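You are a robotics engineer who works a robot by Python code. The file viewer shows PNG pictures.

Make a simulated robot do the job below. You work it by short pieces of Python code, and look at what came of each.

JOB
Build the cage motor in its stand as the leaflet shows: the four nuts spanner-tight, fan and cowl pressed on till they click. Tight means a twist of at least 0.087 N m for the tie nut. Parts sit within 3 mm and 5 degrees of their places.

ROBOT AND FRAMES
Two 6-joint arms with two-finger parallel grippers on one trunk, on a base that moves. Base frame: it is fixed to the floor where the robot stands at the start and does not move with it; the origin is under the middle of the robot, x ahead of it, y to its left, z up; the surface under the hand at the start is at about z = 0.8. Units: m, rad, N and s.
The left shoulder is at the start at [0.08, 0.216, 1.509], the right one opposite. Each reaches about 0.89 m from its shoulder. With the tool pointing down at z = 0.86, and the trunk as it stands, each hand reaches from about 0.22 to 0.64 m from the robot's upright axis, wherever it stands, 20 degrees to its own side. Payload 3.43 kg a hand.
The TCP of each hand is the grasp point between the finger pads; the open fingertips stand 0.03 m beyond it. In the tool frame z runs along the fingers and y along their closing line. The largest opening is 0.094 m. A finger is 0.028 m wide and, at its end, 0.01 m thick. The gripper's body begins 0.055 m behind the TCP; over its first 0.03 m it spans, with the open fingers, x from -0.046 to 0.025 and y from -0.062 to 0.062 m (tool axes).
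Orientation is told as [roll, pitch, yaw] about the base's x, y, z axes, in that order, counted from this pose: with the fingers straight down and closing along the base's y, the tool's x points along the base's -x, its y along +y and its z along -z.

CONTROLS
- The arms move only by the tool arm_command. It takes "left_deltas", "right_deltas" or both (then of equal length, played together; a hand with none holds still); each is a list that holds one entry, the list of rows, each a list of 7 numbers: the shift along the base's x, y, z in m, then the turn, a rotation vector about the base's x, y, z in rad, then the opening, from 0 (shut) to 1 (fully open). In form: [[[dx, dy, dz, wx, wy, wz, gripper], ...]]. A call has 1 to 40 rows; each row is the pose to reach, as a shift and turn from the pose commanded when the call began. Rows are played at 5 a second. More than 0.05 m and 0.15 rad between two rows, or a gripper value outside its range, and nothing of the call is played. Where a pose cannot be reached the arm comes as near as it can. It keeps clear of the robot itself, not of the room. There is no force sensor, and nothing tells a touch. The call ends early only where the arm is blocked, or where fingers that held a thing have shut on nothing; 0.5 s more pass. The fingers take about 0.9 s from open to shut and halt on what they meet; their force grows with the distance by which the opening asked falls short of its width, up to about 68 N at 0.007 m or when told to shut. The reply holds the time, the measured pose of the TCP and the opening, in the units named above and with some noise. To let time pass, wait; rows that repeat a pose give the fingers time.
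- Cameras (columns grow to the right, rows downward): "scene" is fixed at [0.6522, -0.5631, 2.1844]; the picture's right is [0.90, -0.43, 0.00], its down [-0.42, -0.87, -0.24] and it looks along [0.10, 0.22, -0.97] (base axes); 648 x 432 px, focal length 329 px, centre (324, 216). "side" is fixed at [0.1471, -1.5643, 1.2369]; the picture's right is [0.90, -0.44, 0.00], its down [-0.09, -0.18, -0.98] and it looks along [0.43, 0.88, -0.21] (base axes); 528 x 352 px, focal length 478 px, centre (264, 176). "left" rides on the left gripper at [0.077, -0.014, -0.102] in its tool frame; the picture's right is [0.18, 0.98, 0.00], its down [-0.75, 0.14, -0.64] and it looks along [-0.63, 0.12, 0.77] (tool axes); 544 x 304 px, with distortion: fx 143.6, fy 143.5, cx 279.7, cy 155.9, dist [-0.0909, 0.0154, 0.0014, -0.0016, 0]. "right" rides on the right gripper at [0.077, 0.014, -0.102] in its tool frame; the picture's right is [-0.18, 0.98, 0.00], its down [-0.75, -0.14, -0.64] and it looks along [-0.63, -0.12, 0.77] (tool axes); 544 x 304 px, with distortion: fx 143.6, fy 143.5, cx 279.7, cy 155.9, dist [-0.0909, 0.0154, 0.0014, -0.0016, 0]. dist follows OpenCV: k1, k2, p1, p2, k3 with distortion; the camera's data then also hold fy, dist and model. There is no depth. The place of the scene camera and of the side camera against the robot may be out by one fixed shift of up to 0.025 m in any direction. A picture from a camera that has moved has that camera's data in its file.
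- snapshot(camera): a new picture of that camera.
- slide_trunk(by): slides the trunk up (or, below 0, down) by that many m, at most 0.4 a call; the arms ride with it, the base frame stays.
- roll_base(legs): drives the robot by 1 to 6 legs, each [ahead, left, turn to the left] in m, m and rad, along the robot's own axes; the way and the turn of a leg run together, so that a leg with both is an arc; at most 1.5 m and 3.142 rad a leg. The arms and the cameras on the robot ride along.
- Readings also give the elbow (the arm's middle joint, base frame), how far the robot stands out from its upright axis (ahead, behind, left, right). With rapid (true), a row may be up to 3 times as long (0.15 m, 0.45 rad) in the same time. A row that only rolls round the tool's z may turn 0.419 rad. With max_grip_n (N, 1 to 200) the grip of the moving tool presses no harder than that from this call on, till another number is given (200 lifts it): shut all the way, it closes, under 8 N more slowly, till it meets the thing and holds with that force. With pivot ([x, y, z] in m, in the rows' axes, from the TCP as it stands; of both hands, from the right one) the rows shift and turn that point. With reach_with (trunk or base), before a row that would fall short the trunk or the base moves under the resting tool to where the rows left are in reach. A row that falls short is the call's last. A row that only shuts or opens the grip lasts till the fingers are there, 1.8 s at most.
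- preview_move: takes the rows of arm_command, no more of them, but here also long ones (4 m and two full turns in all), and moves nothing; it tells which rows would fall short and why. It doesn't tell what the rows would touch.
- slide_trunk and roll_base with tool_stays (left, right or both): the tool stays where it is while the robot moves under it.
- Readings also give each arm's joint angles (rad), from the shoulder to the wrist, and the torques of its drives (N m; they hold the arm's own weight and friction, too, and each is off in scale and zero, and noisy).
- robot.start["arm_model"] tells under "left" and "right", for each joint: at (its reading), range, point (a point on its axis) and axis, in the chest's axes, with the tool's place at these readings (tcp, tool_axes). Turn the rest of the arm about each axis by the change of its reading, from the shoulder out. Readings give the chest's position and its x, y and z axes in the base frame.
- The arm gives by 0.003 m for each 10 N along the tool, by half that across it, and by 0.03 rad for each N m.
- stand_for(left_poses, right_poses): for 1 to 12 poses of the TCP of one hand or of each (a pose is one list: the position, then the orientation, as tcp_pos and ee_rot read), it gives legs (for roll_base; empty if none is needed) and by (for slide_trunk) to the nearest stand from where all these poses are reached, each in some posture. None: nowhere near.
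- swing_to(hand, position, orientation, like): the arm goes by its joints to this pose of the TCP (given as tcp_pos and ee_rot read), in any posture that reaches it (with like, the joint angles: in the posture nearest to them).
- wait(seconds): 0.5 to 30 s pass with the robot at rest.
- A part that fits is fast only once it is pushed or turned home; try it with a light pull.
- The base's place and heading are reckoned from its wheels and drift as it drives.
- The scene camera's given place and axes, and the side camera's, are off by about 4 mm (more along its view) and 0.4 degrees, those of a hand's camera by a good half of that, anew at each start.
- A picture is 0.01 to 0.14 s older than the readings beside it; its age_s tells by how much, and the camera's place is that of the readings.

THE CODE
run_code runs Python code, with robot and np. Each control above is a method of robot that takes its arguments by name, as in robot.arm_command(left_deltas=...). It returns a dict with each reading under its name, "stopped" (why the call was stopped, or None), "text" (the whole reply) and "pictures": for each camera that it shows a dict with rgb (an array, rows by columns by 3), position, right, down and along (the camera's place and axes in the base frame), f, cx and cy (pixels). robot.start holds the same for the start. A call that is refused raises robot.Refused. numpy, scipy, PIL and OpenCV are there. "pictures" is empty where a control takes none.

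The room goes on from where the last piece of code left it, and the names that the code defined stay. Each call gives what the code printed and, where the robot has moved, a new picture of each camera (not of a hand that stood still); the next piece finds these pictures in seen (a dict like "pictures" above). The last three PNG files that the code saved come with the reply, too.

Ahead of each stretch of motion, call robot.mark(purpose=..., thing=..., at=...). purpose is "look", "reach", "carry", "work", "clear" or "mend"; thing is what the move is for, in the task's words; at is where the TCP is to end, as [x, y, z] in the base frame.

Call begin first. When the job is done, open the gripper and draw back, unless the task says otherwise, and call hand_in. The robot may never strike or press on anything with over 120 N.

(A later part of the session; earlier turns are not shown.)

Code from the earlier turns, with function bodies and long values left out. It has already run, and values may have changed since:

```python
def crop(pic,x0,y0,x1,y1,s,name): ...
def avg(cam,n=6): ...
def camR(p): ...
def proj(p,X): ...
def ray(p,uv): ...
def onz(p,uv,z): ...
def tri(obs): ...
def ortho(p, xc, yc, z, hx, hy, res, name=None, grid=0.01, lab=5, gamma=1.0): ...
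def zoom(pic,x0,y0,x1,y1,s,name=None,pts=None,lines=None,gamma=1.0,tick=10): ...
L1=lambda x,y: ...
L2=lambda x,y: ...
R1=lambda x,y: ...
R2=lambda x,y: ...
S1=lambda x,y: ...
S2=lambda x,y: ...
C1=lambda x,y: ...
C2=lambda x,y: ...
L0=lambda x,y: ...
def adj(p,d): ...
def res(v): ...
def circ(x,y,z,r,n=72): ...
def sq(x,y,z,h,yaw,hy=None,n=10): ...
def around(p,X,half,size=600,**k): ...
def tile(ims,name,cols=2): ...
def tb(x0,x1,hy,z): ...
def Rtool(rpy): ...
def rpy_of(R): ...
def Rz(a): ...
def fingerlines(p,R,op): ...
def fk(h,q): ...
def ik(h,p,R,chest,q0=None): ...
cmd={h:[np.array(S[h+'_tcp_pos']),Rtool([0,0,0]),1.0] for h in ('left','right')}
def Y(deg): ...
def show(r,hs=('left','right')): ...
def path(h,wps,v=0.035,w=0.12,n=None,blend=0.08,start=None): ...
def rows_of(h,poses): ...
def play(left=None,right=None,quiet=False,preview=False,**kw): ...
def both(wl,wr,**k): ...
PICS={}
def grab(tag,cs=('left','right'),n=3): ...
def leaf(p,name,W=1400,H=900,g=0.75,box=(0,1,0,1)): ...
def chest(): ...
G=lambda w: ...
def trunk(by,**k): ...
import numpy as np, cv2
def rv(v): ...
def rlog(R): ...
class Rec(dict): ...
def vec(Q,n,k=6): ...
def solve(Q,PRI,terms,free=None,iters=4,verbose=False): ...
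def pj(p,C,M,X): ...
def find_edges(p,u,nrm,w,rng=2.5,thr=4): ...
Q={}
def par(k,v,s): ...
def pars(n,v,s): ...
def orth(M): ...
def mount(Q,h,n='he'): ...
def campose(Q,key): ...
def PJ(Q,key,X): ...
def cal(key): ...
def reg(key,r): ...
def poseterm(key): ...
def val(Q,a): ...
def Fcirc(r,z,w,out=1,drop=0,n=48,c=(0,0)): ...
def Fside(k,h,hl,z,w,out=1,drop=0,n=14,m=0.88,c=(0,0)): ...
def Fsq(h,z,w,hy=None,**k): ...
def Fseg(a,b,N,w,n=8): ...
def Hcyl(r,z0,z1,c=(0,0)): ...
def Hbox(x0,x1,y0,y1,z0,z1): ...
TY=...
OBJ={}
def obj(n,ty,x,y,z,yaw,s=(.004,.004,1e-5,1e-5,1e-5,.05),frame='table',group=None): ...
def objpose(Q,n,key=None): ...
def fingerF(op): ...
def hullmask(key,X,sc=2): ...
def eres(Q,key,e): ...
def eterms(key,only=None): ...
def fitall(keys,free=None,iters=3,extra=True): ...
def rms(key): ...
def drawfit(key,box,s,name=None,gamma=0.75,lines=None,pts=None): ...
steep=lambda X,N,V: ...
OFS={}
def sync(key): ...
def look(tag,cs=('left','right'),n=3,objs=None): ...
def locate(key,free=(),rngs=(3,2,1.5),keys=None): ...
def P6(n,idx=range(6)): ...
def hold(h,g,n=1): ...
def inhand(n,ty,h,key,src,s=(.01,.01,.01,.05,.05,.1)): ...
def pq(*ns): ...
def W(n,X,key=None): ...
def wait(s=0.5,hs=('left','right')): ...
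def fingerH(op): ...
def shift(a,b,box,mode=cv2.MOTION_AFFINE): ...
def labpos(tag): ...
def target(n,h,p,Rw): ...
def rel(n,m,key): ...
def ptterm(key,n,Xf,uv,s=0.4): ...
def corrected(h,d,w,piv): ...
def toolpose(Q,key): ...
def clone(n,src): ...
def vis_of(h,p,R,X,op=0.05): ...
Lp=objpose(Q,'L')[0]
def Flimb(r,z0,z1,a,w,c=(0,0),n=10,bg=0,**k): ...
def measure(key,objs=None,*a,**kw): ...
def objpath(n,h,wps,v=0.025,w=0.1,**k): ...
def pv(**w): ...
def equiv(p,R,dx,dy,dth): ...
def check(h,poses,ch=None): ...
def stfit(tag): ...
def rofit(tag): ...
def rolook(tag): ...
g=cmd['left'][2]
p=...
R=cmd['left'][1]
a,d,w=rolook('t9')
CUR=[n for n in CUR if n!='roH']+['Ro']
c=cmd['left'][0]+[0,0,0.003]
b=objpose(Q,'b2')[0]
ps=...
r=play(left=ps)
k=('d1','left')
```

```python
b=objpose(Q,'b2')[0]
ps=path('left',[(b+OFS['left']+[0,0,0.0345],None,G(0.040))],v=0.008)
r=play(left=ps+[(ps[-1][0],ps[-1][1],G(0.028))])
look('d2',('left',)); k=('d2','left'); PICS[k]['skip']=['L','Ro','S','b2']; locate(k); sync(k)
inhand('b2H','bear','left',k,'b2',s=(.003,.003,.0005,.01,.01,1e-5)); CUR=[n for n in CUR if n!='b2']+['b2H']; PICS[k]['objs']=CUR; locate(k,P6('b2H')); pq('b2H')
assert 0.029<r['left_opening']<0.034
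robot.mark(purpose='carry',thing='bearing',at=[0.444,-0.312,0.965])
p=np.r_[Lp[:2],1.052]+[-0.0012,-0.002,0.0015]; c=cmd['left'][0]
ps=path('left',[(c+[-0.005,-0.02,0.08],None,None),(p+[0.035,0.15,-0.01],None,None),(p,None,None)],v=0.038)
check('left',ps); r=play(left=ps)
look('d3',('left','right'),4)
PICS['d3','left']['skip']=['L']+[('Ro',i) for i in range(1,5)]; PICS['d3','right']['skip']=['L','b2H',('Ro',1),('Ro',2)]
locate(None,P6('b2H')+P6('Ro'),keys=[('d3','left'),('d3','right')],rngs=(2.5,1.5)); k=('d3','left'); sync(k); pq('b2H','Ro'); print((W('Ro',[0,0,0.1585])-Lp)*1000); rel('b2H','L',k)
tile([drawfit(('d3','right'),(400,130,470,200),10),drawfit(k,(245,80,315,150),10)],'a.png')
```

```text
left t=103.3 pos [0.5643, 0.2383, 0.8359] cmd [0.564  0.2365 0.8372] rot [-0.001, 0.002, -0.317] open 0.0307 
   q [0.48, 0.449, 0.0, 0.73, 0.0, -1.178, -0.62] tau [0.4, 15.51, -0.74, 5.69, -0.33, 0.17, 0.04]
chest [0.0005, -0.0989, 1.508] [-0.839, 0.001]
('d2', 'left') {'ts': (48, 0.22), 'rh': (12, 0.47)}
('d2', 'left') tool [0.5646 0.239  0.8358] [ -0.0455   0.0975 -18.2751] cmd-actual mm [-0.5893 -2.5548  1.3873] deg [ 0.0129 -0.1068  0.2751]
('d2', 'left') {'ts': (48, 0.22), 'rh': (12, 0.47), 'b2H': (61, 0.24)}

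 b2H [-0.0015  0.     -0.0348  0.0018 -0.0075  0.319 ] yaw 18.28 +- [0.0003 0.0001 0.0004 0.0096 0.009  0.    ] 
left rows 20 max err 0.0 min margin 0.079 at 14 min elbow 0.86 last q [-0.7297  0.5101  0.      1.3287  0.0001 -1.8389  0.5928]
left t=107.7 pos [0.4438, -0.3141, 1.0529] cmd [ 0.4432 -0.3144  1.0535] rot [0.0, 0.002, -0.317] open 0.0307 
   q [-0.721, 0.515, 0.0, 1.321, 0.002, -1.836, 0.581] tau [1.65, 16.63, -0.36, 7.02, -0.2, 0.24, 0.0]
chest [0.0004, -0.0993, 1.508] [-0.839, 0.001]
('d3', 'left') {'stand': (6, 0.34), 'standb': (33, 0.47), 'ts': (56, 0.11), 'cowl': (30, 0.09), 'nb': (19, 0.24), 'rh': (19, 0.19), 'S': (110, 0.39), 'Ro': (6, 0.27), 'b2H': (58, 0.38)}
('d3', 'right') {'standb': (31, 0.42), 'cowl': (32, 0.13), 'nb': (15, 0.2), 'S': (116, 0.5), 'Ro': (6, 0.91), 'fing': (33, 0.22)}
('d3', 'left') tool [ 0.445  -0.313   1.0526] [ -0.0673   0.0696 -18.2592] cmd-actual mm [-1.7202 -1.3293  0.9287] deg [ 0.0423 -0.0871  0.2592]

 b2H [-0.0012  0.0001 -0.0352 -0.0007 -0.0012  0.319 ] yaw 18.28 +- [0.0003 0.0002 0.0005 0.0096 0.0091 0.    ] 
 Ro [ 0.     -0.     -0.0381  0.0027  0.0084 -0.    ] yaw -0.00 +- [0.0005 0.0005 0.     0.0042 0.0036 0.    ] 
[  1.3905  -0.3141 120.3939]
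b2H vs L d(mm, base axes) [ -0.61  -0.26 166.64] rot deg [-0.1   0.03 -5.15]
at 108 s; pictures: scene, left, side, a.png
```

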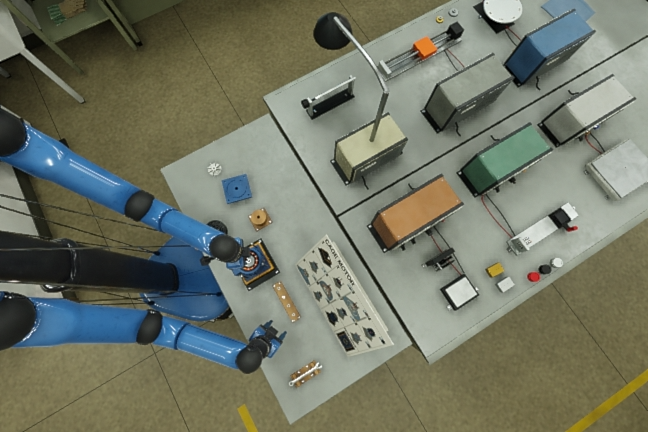

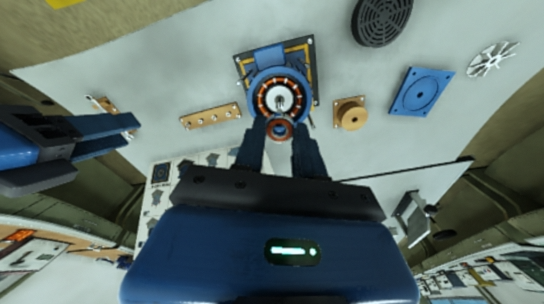

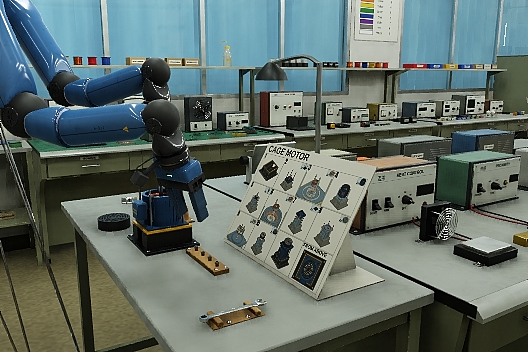

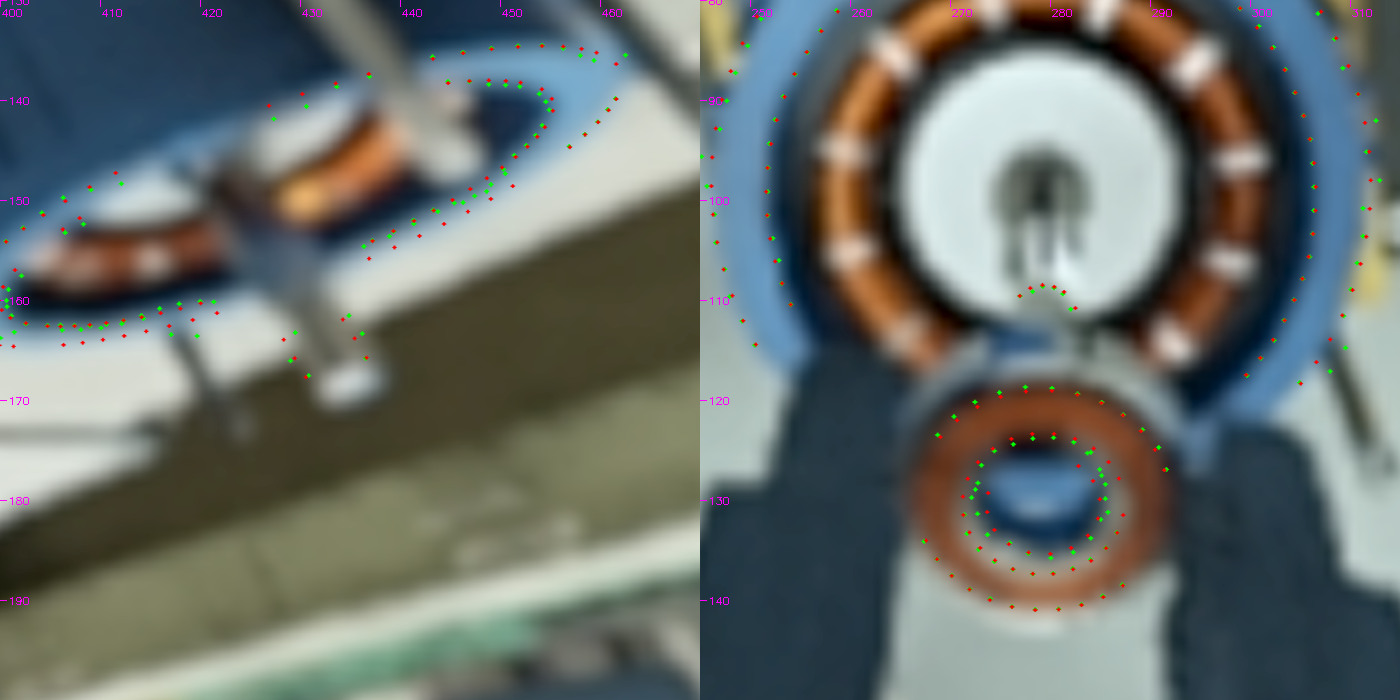

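```python
robot.mark(purpose='carry',thing='second bearing',at=[0.4465,-0.3128,0.966])
p=cmd['left'][0]+[0.0016,0.0,-0.041]
r=play(left=path('left',[(p,None,None)],v=0.014))
look('d4')
for c in ('left','right'): PICS['d4',c]['skip']=PICS['d3',c].get('skip',[]); print(PICS['d3',c].get('skip'),PICS['d3',c].get('objs'))
tile([zoom(cal(('d4','left')),200,130,380,300,4),zoom(cal(('d4','right')),330,20,510,200,4)],'a.png')
```

```text
left t=109.1 pos [0.4462, -0.3127, 1.0111] cmd [ 0.4448 -0.3144  1.0125] rot [-0.001, 0.002, -0.317] open 0.0307 
   q [-0.719, 0.503, 0.0, 1.211, 0.002, -1.714, 0.579] tau [1.49, 16.71, -0.55, 6.48, -0.24, 0.13, 0.12]
chest [0.0004, -0.0991, 1.508] [-0.839, 0.001]
['L', ('Ro', 1), ('Ro', 2), ('Ro', 3), ('Ro', 4)] ['stand', 'standb', 'ts', 'cowl', 'nb', 'rh', 'L', 'S', 'Ro', 'b2H']
['L', 'b2H', ('Ro', 1), ('Ro', 2)] ['stand', 'standb', 'ts', 'cowl', 'nb', 'rh', 'L', 'S', 'Ro', 'b2H']
at 109 s; pictures: scene, left, side, a.png
```

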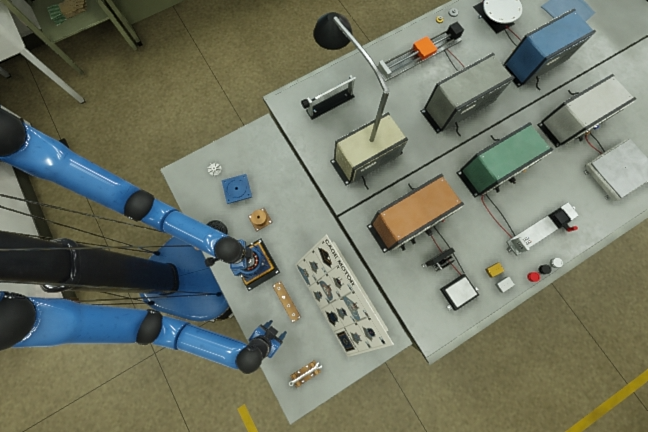

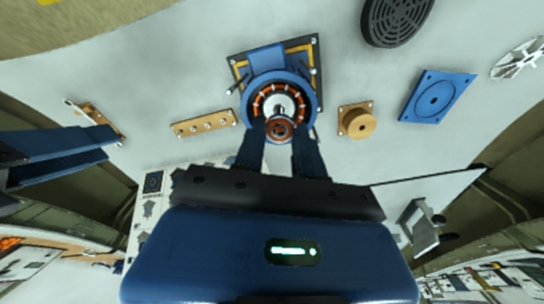

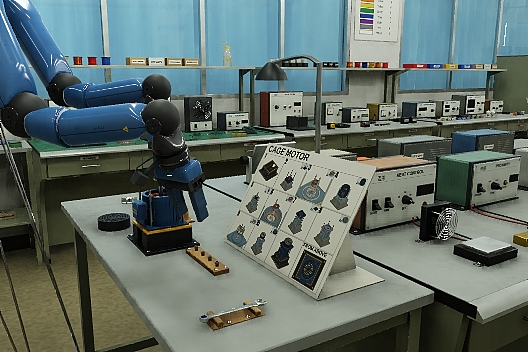

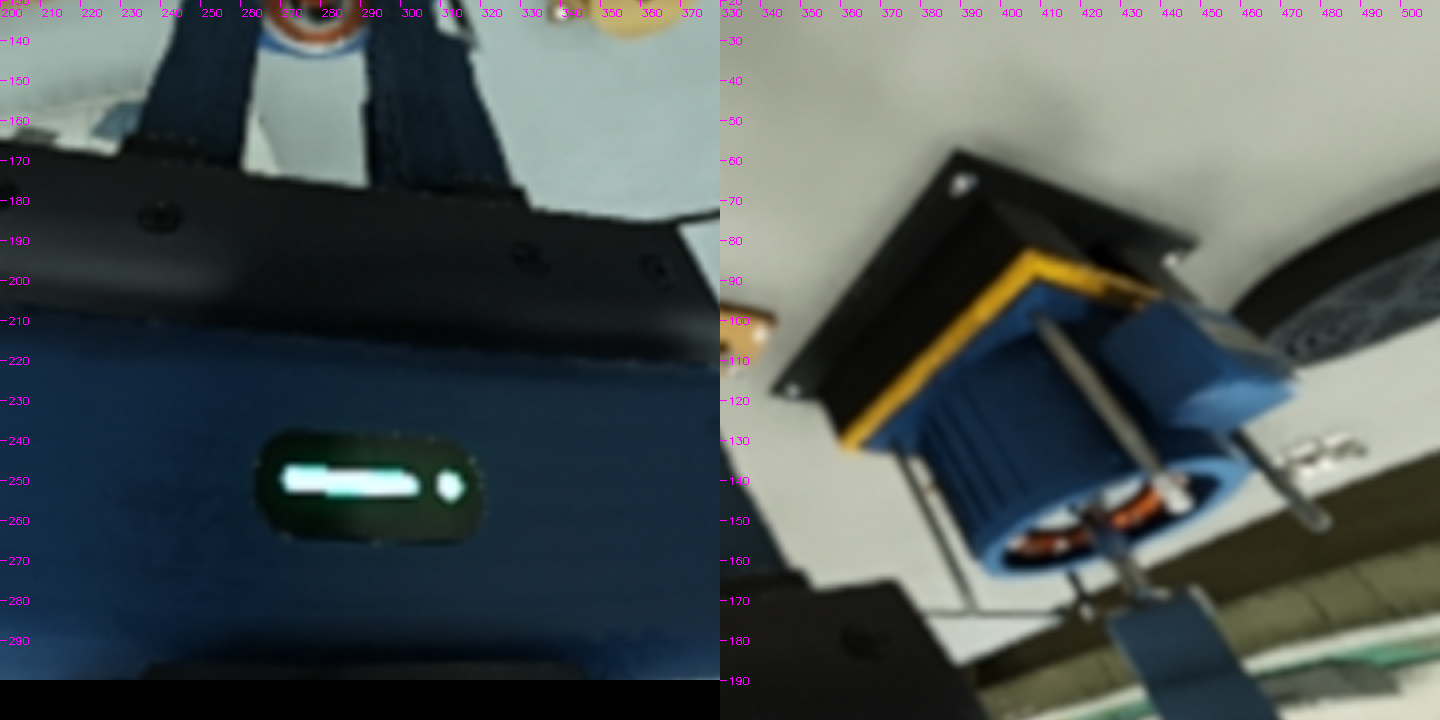

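```python
k=('d4','left'); PICS[k]['skip']=['L','Ro']
locate(None,keys=[k,('d4','right')],rngs=(2.5,1.5)); sync(k); rel('b2H','L',k); pq('Ro')
tip=W('Ro',[[0,0,0]],k); print(tip, TY['shaft'].keys())
t,R=objpose(Q,'Ro',k); top=t+R[:,2]*(0.971-t[2])/R[2,2]; print(top, top-Lp)
ln=[circ(*top,0.0044),circ(top[0],top[1],0.9556,0.006)]
tile([drawfit(k,(245,85,315,150),10,lines=ln),zoom(cal(k),245,85,315,150,10,gamma=0.7),zoom(cal(('d4','right')),400,135,470,200,10,gamma=0.7,lines=ln)],'a.png',2)
```

```text
('d4', 'left') {'stand': (6, 0.16), 'standb': (33, 0.34), 'ts': (60, 0.15), 'cowl': (27, 0.16), 'nb': (20, 0.27), 'rh': (20, 0.16), 'S': (106, 0.47), 'b2H': (58, 0.45)}
('d4', 'right') {'standb': (31, 0.4), 'cowl': (32, 0.11), 'nb': (16, 0.26), 'S': (118, 0.63), 'Ro': (5, 0.97), 'fing': (33, 0.23)}
('d4', 'left') tool [ 0.4456 -0.3124  1.0111] [ -0.0766   0.033  -18.2452] cmd-actual mm [-0.7211 -1.9314  1.4307] deg [ 0.0625 -0.0552  0.2452]
b2H vs L d(mm, base axes) [  0.01   0.33 125.14] rot deg [-0.12 -0.   -5.14]

 Ro [ 0.     -0.     -0.0381  0.0027  0.0084 -0.    ] yaw -0.00 +- [0.0005 0.0005 0.     0.0042 0.0036 0.    ] 
[[ 0.4445 -0.3124  0.8126]] dict_keys(['F', 'limbs', 'H', 'selfH'])
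[ 0.4458 -0.3127  0.971 ] [ 0.0014 -0.0003  0.1203]
at 109 s; pictures: a.png
```

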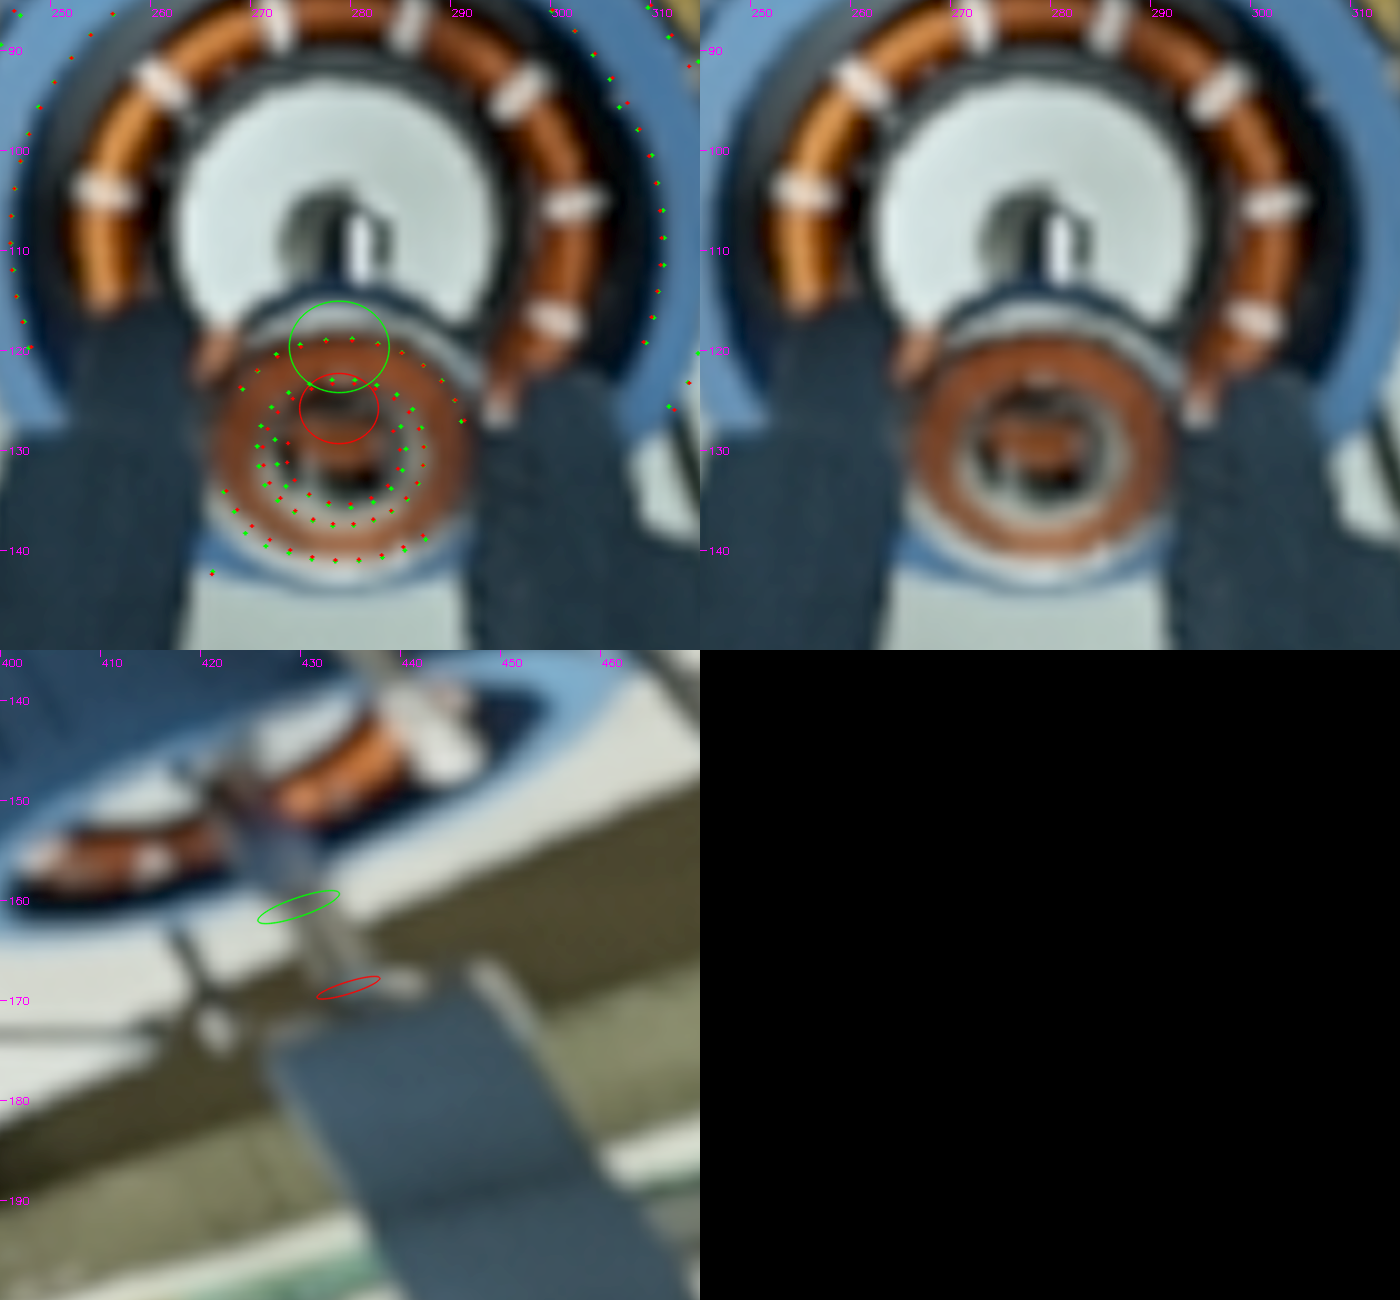

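```python
p=cmd['left'][0]+[0.0005,-0.0003,-0.025]
r=play(left=path('left',[(cmd['left'][0]+[0.0005,-0.0003,-0.005],None,None),(p,None,None)],v=0.006))
look('d5'); k=('d5','left'); PICS[k]['skip']=['L','Ro']; PICS['d5','right']['skip']=['L','Ro','b2H']
locate(None,keys=[k,('d5','right')],rngs=(2.5,1.5)); sync(k); rel('b2H','L',k)
tile([zoom(cal(k),245,85,315,150,10,gamma=0.7),zoom(cal(('d5','right')),400,135,470,200,10,gamma=0.7)],'a.png',2)
```

```text
left t=110.8 pos [0.446, -0.3134, 0.9865] cmd [ 0.4453 -0.3147  0.9875] rot [-0.001, 0.002, -0.317] open 0.0307 
   q [-0.717, 0.506, 0.0, 1.127, 0.002, -1.634, 0.578] tau [1.47, 16.94, -0.27, 6.27, -0.36, 0.13, 0.04]
chest [0.0006, -0.0993, 1.508] [-0.839, 0.001]
('d5', 'left') {'stand': (5, 0.06), 'standb': (29, 0.28), 'ts': (60, 0.12), 'cowl': (25, 0.2), 'nb': (19, 0.3), 'rh': (20, 0.38), 'S': (117, 0.49), 'b2H': (63, 0.63)}
('d5', 'right') {'standb': (31, 0.38), 'cowl': (32, 0.13), 'nb': (16, 0.23), 'S': (107, 0.4), 'fing': (33, 0.25)}
('d5', 'left') tool [ 0.4463 -0.3128  0.9855] [ -0.0781   0.0414 -18.2497] cmd-actual mm [-0.9096 -1.8253  1.9562] deg [ 0.0614 -0.0636  0.2496]
b2H vs L d(mm, base axes) [ 0.69 -0.08 99.61] rot deg [-0.12  0.01 -5.14]
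at 111 s; pictures: scene, left, side, a.png
```

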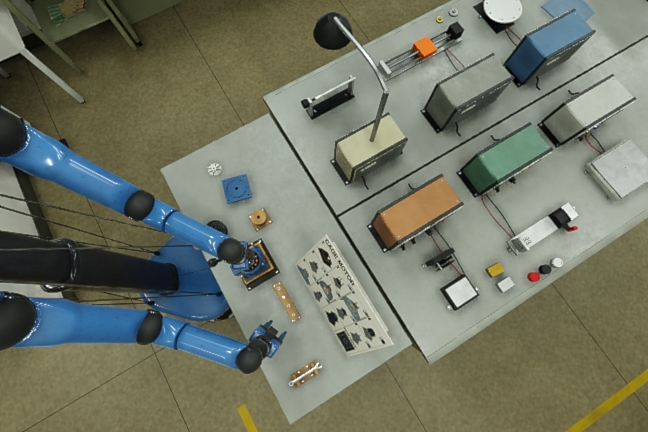

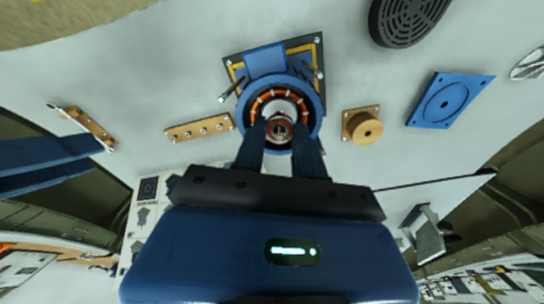

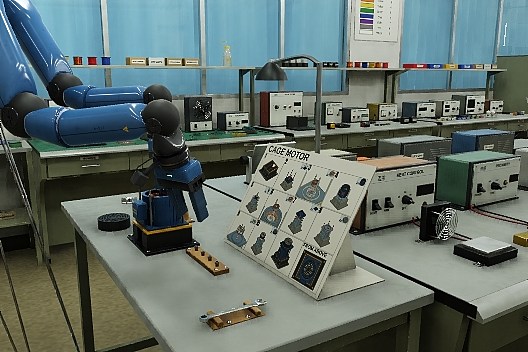

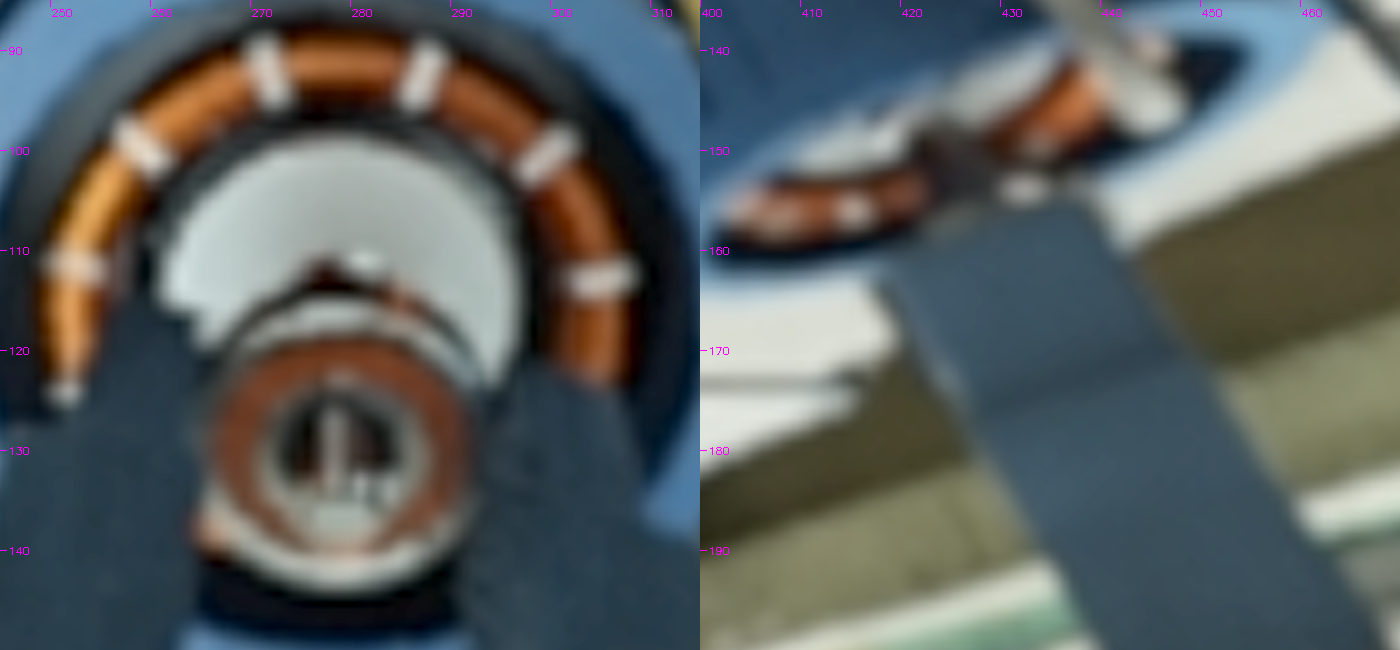

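```python
p=cmd['left'][0]+[-0.0002,0,-0.0203]
r=play(left=path('left',[(p,None,None)],v=0.007))
look('d6',('left',)); k=('d6','left'); PICS[k]['skip']=['L','Ro']
locate(k,rngs=(2.5,1.5)); sync(k); d,_=rel('b2H','L',k)
ims=[zoom(cal(k),245,85,315,150,10,gamma=0.7)]
if d[2]<0.0812:
    robot.mark(purpose='clear',thing='second bearing',at=[0.446,-0.313,1.03])
    r=play(left=hold('left',G(0.038),2))
    look('d7',('left',)); k=('d7','left'); ims.append(zoom(cal(k),245,85,315,150,10,gamma=0.7))
tile(ims,'a.png',2)
```

```text
left t=112.2 pos [0.4468, -0.3138, 0.966] cmd [ 0.4451 -0.3147  0.9672] rot [-0.001, 0.0, -0.317] open 0.0307 
   q [-0.719, 0.511, 0.0, 1.054, 0.002, -1.564, 0.578] tau [1.11, 15.73, -0.26, 5.86, -0.38, 0.0, 0.02]
chest [0.0005, -0.0993, 1.508] [-0.839, 0.001]
('d6', 'left') {'stand': (6, 0.18), 'standb': (24, 0.17), 'ts': (60, 0.16), 'cowl': (24, 0.27), 'nb': (16, 0.22), 'rh': (20, 0.27), 'S': (114, 0.48), 'b2H': (43, 0.8)}
('d6', 'left') tool [ 0.4461 -0.3129  0.9646] [ -0.0707   0.0371 -18.2374] cmd-actual mm [-0.9953 -1.7581  2.5726] deg [ 0.0556 -0.0572  0.2373]
b2H vs L d(mm, base axes) [ 0.58 -0.14 78.7 ] rot deg [-0.11  0.   -5.13]
left t=112.9 pos [0.4462, -0.3115, 0.9657] cmd [ 0.4451 -0.3147  0.9672] rot [-0.001, 0.002, -0.317] open 0.0375 
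   q [-0.717, 0.51, 0.0, 1.056, 0.002, -1.566, 0.578] tau [1.12, 17.08, -0.65, 5.96, -0.24, 0.07, 0.0]
chest [0.0003, -0.099, 1.508] [-0.839, 0.001]
at 113 s; pictures: scene, left, side, a.png
```

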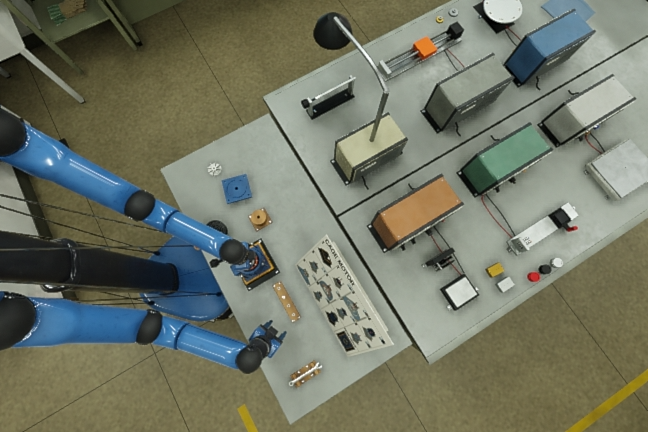

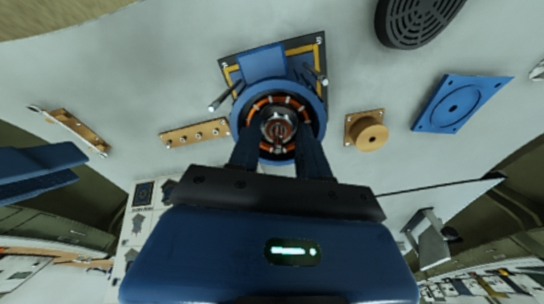

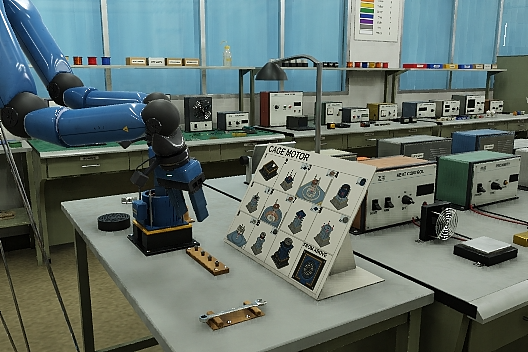

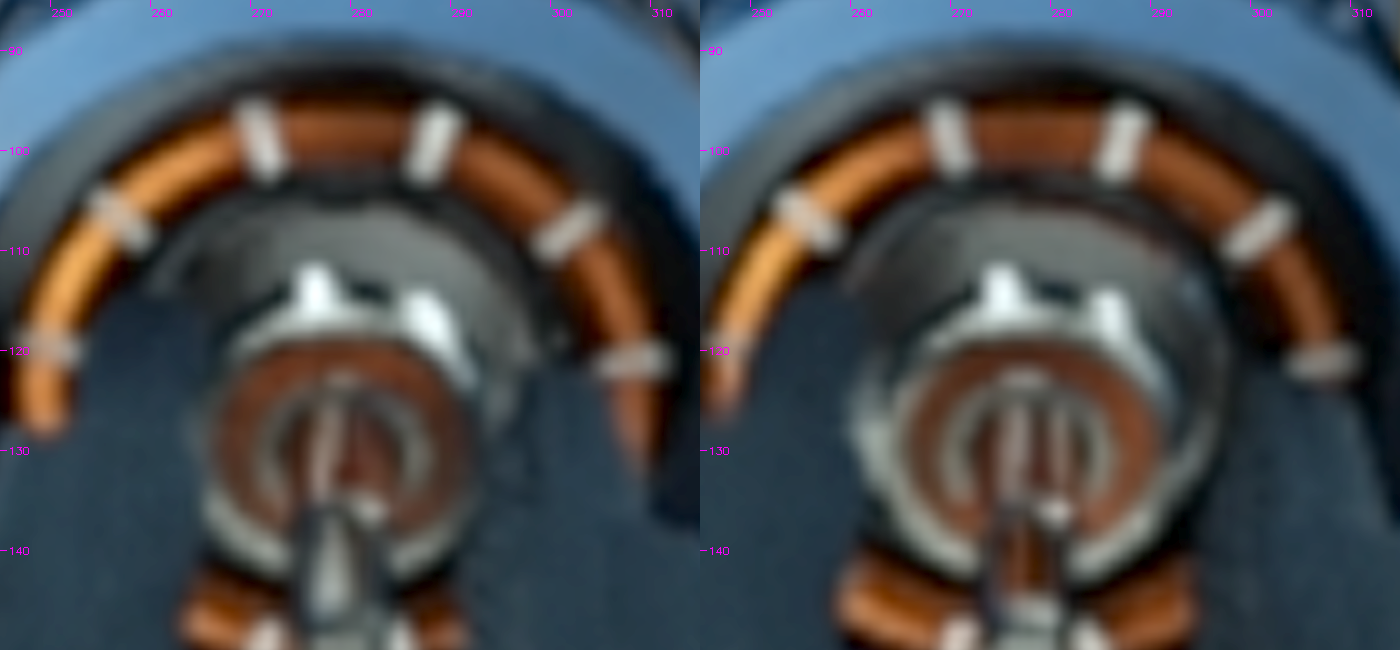

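```python
pq('ts'); print(TY['ts']['H'][0][:,2].min(),TY['ts']['H'][0][:,2].max(), len(TY['ts']['F']))
print({k:round(v,4) for k,v in Q.items() if not k.startswith('T') and not k[-1].isdigit()})
c=W('ts',[0,0,0]); print(c)
out=[]
for k in PICS:
    if k[1] in cmd and 'T'+k[0]+k[1]+'0' in Q:
        p=cal(k); u=proj(p,np.array([c[0],c[1],0.819])); d=np.linalg.norm(p['position']-[c[0],c[1],0.819])
        if 20<u[0]<524 and 10<u[1]<290: out.append((round(d,3),k,u.round(),p['position'].round(3)))
for o in sorted(out,key=lambda o:o[0])[:14]: print(o)
ks=[o[1] for o in sorted(out,key=lambda o:o[0])[:6]]
tile([ortho(cal(k),c[0],c[1],0.819,0.075,0.075,0.0003,grid=0,gamma=0.7) for k in ks],'a.png',3)
```

```text
ts [ 0.4999  0.0259 -0.     -0.      0.     -0.1601] yaw -9.18 +- [0.0003 0.0002 0.     0.     0.     0.0014] 
0.011 0.019 9
{'oxscene': np.float64(0.001), 'oyscene': np.float64(-0.0138), 'oxside': np.float64(-0.0136), 'oyside': np.float64(-0.0014), 'oxleft': np.float64(-0.2616), 'oyleft': np.float64(-0.0059), 'oxright': np.float64(0.0149), 'oyright': np.float64(0.1129), 'yi': np.float64(0.0564), 'yo': np.float64(0.0624), 'yz': np.float64(0.0542), 'yd': np.float64(0.0003), 'bx': np.float64(0.0747), 'by': np.float64(0.0848), 'bz': np.float64(0.0057), 'ph': np.float64(0.0556), 'pz': np.float64(0.0073), 'ro': np.float64(0.0406), 'ri': np.float64(0.0366), 'rz': np.float64(0.0125), 'bo': np.float64(0.0219), 'bi': np.float64(0.017), 'boz': np.float64(0.0176), 'tz': np.float64(0.0185), 'so': np.float64(0.0502), 'si': np.float64(0.0423), 'sz': np.float64(0.0775), 'tbx': np.float64(0.071), 'tby': np.float64(0.0208), 'tbz': np.float64(0.0601), 'co': np.float64(0.0476), 'cz': np.float64(0.0278), 'nbx': np.float64(0.0203), 'nby': np.float64(0.0864), 'nbz': np.float64(0.0095), 'rhh':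 np.float64(0.0396), 'hs': np.float64(0.044), 'hr': np.float64(0.0028), 'thr': np.float64(0.0076), 'lhr': 0.007, 'beo': 0.016, 'bei': np.float64(0.0061), 'bez': np.float64(0.008), 'zt': np.float64(0.8004), 'fw': np.float64(0.0136), 'fdy': np.float64(0.0008), 'fz': np.float64(0.0298), 'bias_stand_0_h': np.float64(0.3193), 'bias_stand_1_h': np.float64(0.249), 'bias_standb_0_h': np.float64(-0.1126), 'bias_ls_0_h': np.float64(0.1159), 'bias_ls_4_h': np.float64(0.5952), 'bias_ls_5_h': np.float64(0.642), 'bias_ls_6_h': np.float64(0.4048), 'bias_ls_7_h': np.float64(0.8702), 'bias_ts_0_h': np.float64(-0.0011), 'bias_ts_4_h': np.float64(0.4981), 'bias_ts_5_h': np.float64(-0.1911), 'bias_stator_0_h': np.float64(-0.1425), 'bias_stator_1_h': np.float64(0.3958), 'bias_stator_2_h': np.float64(-0.261), 'bias_stator_3_h': np.float64(0.0829), 'bias_stator_4_h': np.float64(-0.1066), 'bias_nb_0_h': np.float64(-0.2866), 'bias_rh_0_h': np.float64(-0.1254), 'bias_bear_0_h': np.float64(0.2135), 'bias_fing_0_h': np.float64(-0.0476), 'bias_cowl_0_h': np.float64(-0.2799), 'bias_stand_0_scene': np.float64(0.2037), 'bias_stand_1_scene': np.float64(0.5968), 'bias_standb_0_scene': np.float64(-0.0758), 'bias_ls_0_scene': np.float64(0.0395), 'bias_ls_4_scene': np.float64(0.3117), 'bias_ls_5_scene': np.float64(0.4292), 'bias_ls_6_scene': np.float64(0.2109), 'bias_ls_7_scene': np.float64(0.436), 'bias_ts_0_scene': np.float64(-0.0242), 'bias_ts_5_scene': np.float64(-0.0072), 'bias_stator_0_scene': np.float64(0.0365), 'bias_stator_1_scene': np.float64(0.0658), 'bias_stator_2_scene': np.float64(-0.1203), 'bias_stator_3_scene': np.float64(0.1505), 'bias_stator_4_scene': np.float64(0.0985), 'bias_cowl_0_scene': np.float64(-0.2073), 'bias_nb_0_scene': np.float64(-0.1987), 'bias_rh_0_scene': np.float64(0.0042),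 'bias_bear_0_scene': np.float64(0.1793), 'bias_stand_0_side': np.float64(0.1893), 'bias_stand_1_side': np.float64(0.4049), 'bias_standb_0_side': np.float64(-0.0164), 'bias_ls_0_side': np.float64(0.1916), 'bias_ls_4_side': np.float64(0.0398), 'bias_ls_5_side': np.float64(0.2712), 'bias_ls_6_side': np.float64(-0.124), 'bias_ls_7_side': np.float64(0.0551), 'bias_ts_0_side': np.float64(-0.0481), 'bias_ts_4_side': np.float64(-0.0413), 'bias_ts_5_side': np.float64(-0.027), 'bias_stator_0_side': np.float64(-0.3779), 'bias_stator_1_side': np.float64(0.0608), 'bias_stator_2_side': np.float64(0.1738), 'bias_stator_3_side': np.float64(-0.0725), 'bias_cowl_0_side': np.float64(0.0728), 'bias_nb_0_side': np.float64(-0.0219), 'bias_rh_0_side': np.float64(-0.0172), 'bias_bear_0_side': np.float64(0.0257), 'bias_stator_4_side': np.float64(-0.0758), 'bias_ts_4_scene': 0.0, 'lx': 0.0742, 'ly': 0.0195, 'lbz': 0.02, 'bias_label_0_h': 0.0, 'bias_label_1_h': 0.0, 'bias_label_2_h': 0.0, 'bias_label_4_h': 0.0, 'rodz': np.float64(0.1101), 'bias_bear_1_h': 0.0, 'bias_bear_2_h': 0.0, 'sfin': 0.0518, 'bias_bear_1_scene': 0.0, 'bias_bear_2_scene': 0.0, 'bias_stator_l0_scene': 0.0, 'bias_stator_l0_side': 0.0, 'bias_stator_l0_h': 0.0, 'rc': np.float64(0.0244), 'rsh': np.float64(0.0063), 'rst': np.float64(0.0043), 'rtz': 0.1585, 'rez': np.float64(0.11), 'rer': np.float64(0.0221), 'bias_rotor_l0_h': np.float64(-0.1225), 'bias_rotor_l1_h': np.float64(-0.2478), 'bias_rotor_l2_h': np.float64(-0.0823), 'bias_rotorH_0_h': np.float64(-0.0071), 'bias_rotorH_1_h': np.float64(0.1079), 'bias_rotorH_l0_h': np.float64(-0.0473), 'bias_rotorH_l1_h': np.float64(0.0061), 'bias_shaft_0_h': 0.0, 'bias_shaft_l1_h': 0.0}
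[0.4999 0.0259 0.8004]
(np.float64(0.249), ('g5', 'left'), array([52., 65.]), array([0.694, 0.092, 0.96 ]))
(np.float64(0.249), ('g6', 'left'), array([51., 65.]), array([0.694, 0.092, 0.96 ]))
(np.float64(0.251), ('g7', 'left'), array([56., 69.]), array([0.696, 0.094, 0.96 ]))
(np.float64(0.251), ('g13', 'left'), array([36., 62.]), array([0.696, 0.129, 0.936]))
(np.float64(0.252), ('g10', 'left'), array([62., 72.]), array([0.695, 0.098, 0.961]))
(np.float64(0.254), ('d2', 'left'), array([ 45., 107.]), array([0.488, 0.249, 0.939]))
(np.float64(0.257), ('g8', 'left'), array([71., 71.]), array([0.697, 0.094, 0.97 ]))
(np.float64(0.265), ('d1', 'left'), array([ 78., 104.]), array([0.485, 0.25 , 0.961]))
(np.float64(0.266), ('g9', 'left'), array([89., 69.]), array([0.697, 0.093, 0.985]))
(np.float64(0.281), ('r3', 'left'), array([147.,  28.]), array([0.667, 0.035, 1.044]))
(np.float64(0.288), ('t2', 'left'), array([389.,  61.]), array([ 0.463, -0.133,  1.057]))
(np.float64(0.295), ('g4', 'left'), array([122.,  64.]), array([0.698, 0.093, 1.027]))
(np.float64(0.333), ('t1', 'left'), array([371.,  58.]), array([ 0.463, -0.132,  1.11 ]))
(np.float64(0.387), ('s', 'left'), array([294.,  68.]), array([ 0.457, -0.018,  1.201]))
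at 113 s; pictures: a.png
```

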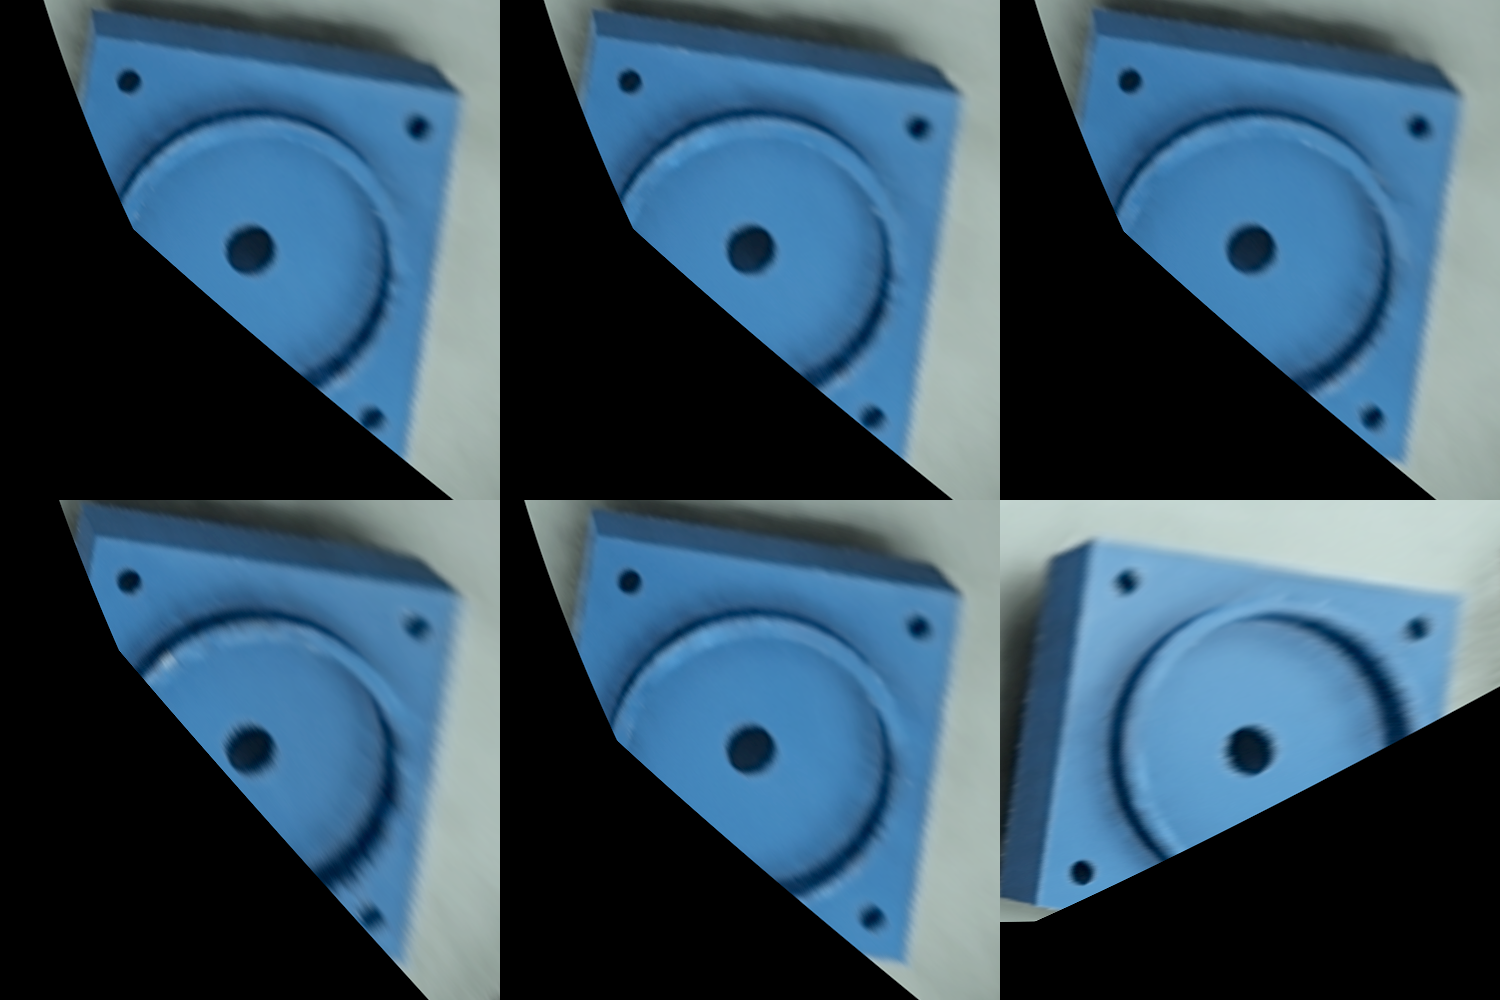

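```python
CUR.remove('b2H')
robot.mark(purpose='reach',thing='top shield',at=[0.4999,0.0259,0.852])
c0=cmd['left'][0].copy()
ps=path('left',[(c0+[0,0,0.052],None,None),(c0+[0.005,0.03,0.066],None,G(0.045)),([0.475,-0.16,1.02],None,G(0.07)),([0.4985,0.024,0.91],Y(-9.2),1.0),([0.4985,0.024,0.872],None,None)],v=0.035)
ok=check('left',ps)
print(np.array([p for p,_,_ in ps]).round(3))
if ok:
    r=play(left=ps)
    look('e1'); k=('e1','left'); PICS[k]['skip']=['L','Ro']; PICS['e1','right']['skip']=['L','Ro']
    locate(k,rngs=(3,2.5,1.5)); sync(k)
    drawfit(k,(190,40,370,180),7,'a.png')
    zoom(cal(('e1','right')),380,115,480,195,10,'b.png',gamma=0.7)
```

```text
left rows 16 max err 0.0 min margin 0.141 at 6 min elbow 1.1 last q [-0.019   0.107   0.      1.3435 -0.     -1.4506  0.0357]
[[ 0.445 -0.315  0.979]
 [ 0.445 -0.313  1.002]
 [ 0.448 -0.298  1.024]
 [ 0.453 -0.268  1.03 ]
 [ 0.46  -0.237  1.028]
 [ 0.466 -0.204  1.025]
 [ 0.472 -0.173  1.02 ]
 [ 0.477 -0.143  1.009]
 [ 0.481 -0.115  0.993]
 [ 0.484 -0.087  0.976]
 [ 0.488 -0.059  0.959]
 [ 0.492 -0.031  0.943]
 [ 0.495 -0.003  0.926]
 [ 0.498  0.018  0.905]
 [ 0.498  0.023  0.883]
 [ 0.499  0.024  0.872]]
left t=116.6 pos [0.4975, 0.0257, 0.8711] cmd [0.4985 0.024  0.872 ] rot [0.003, 0.0, -0.162] open 0.0939 
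   q [-0.012, 0.115, 0.0, 1.335, -0.002, -1.45, 0.028] tau [0.85, 9.5, -0.16, 5.76, -0.33, 0.11, 0.07]
chest [0.0002, -0.0989, 1.508] [-0.839, 0.001]
('e1', 'left') {'stand': (2, 0.39), 'standb': (15, 0.13), 'ts': (66, 0.23), 'cowl': (4, 0.28), 'rh': (12, 0.55), 'fing': (12, 0.15)}
('e1', 'left') tool [0.4987 0.0262 0.8711] [ 0.1159 -0.0336 -9.3616] cmd-actual mm [-0.1971 -2.1514  0.8742] deg [-0.109   0.0519  0.1616]
at 117 s; pictures: scene, left, side, a.png, b.png
```

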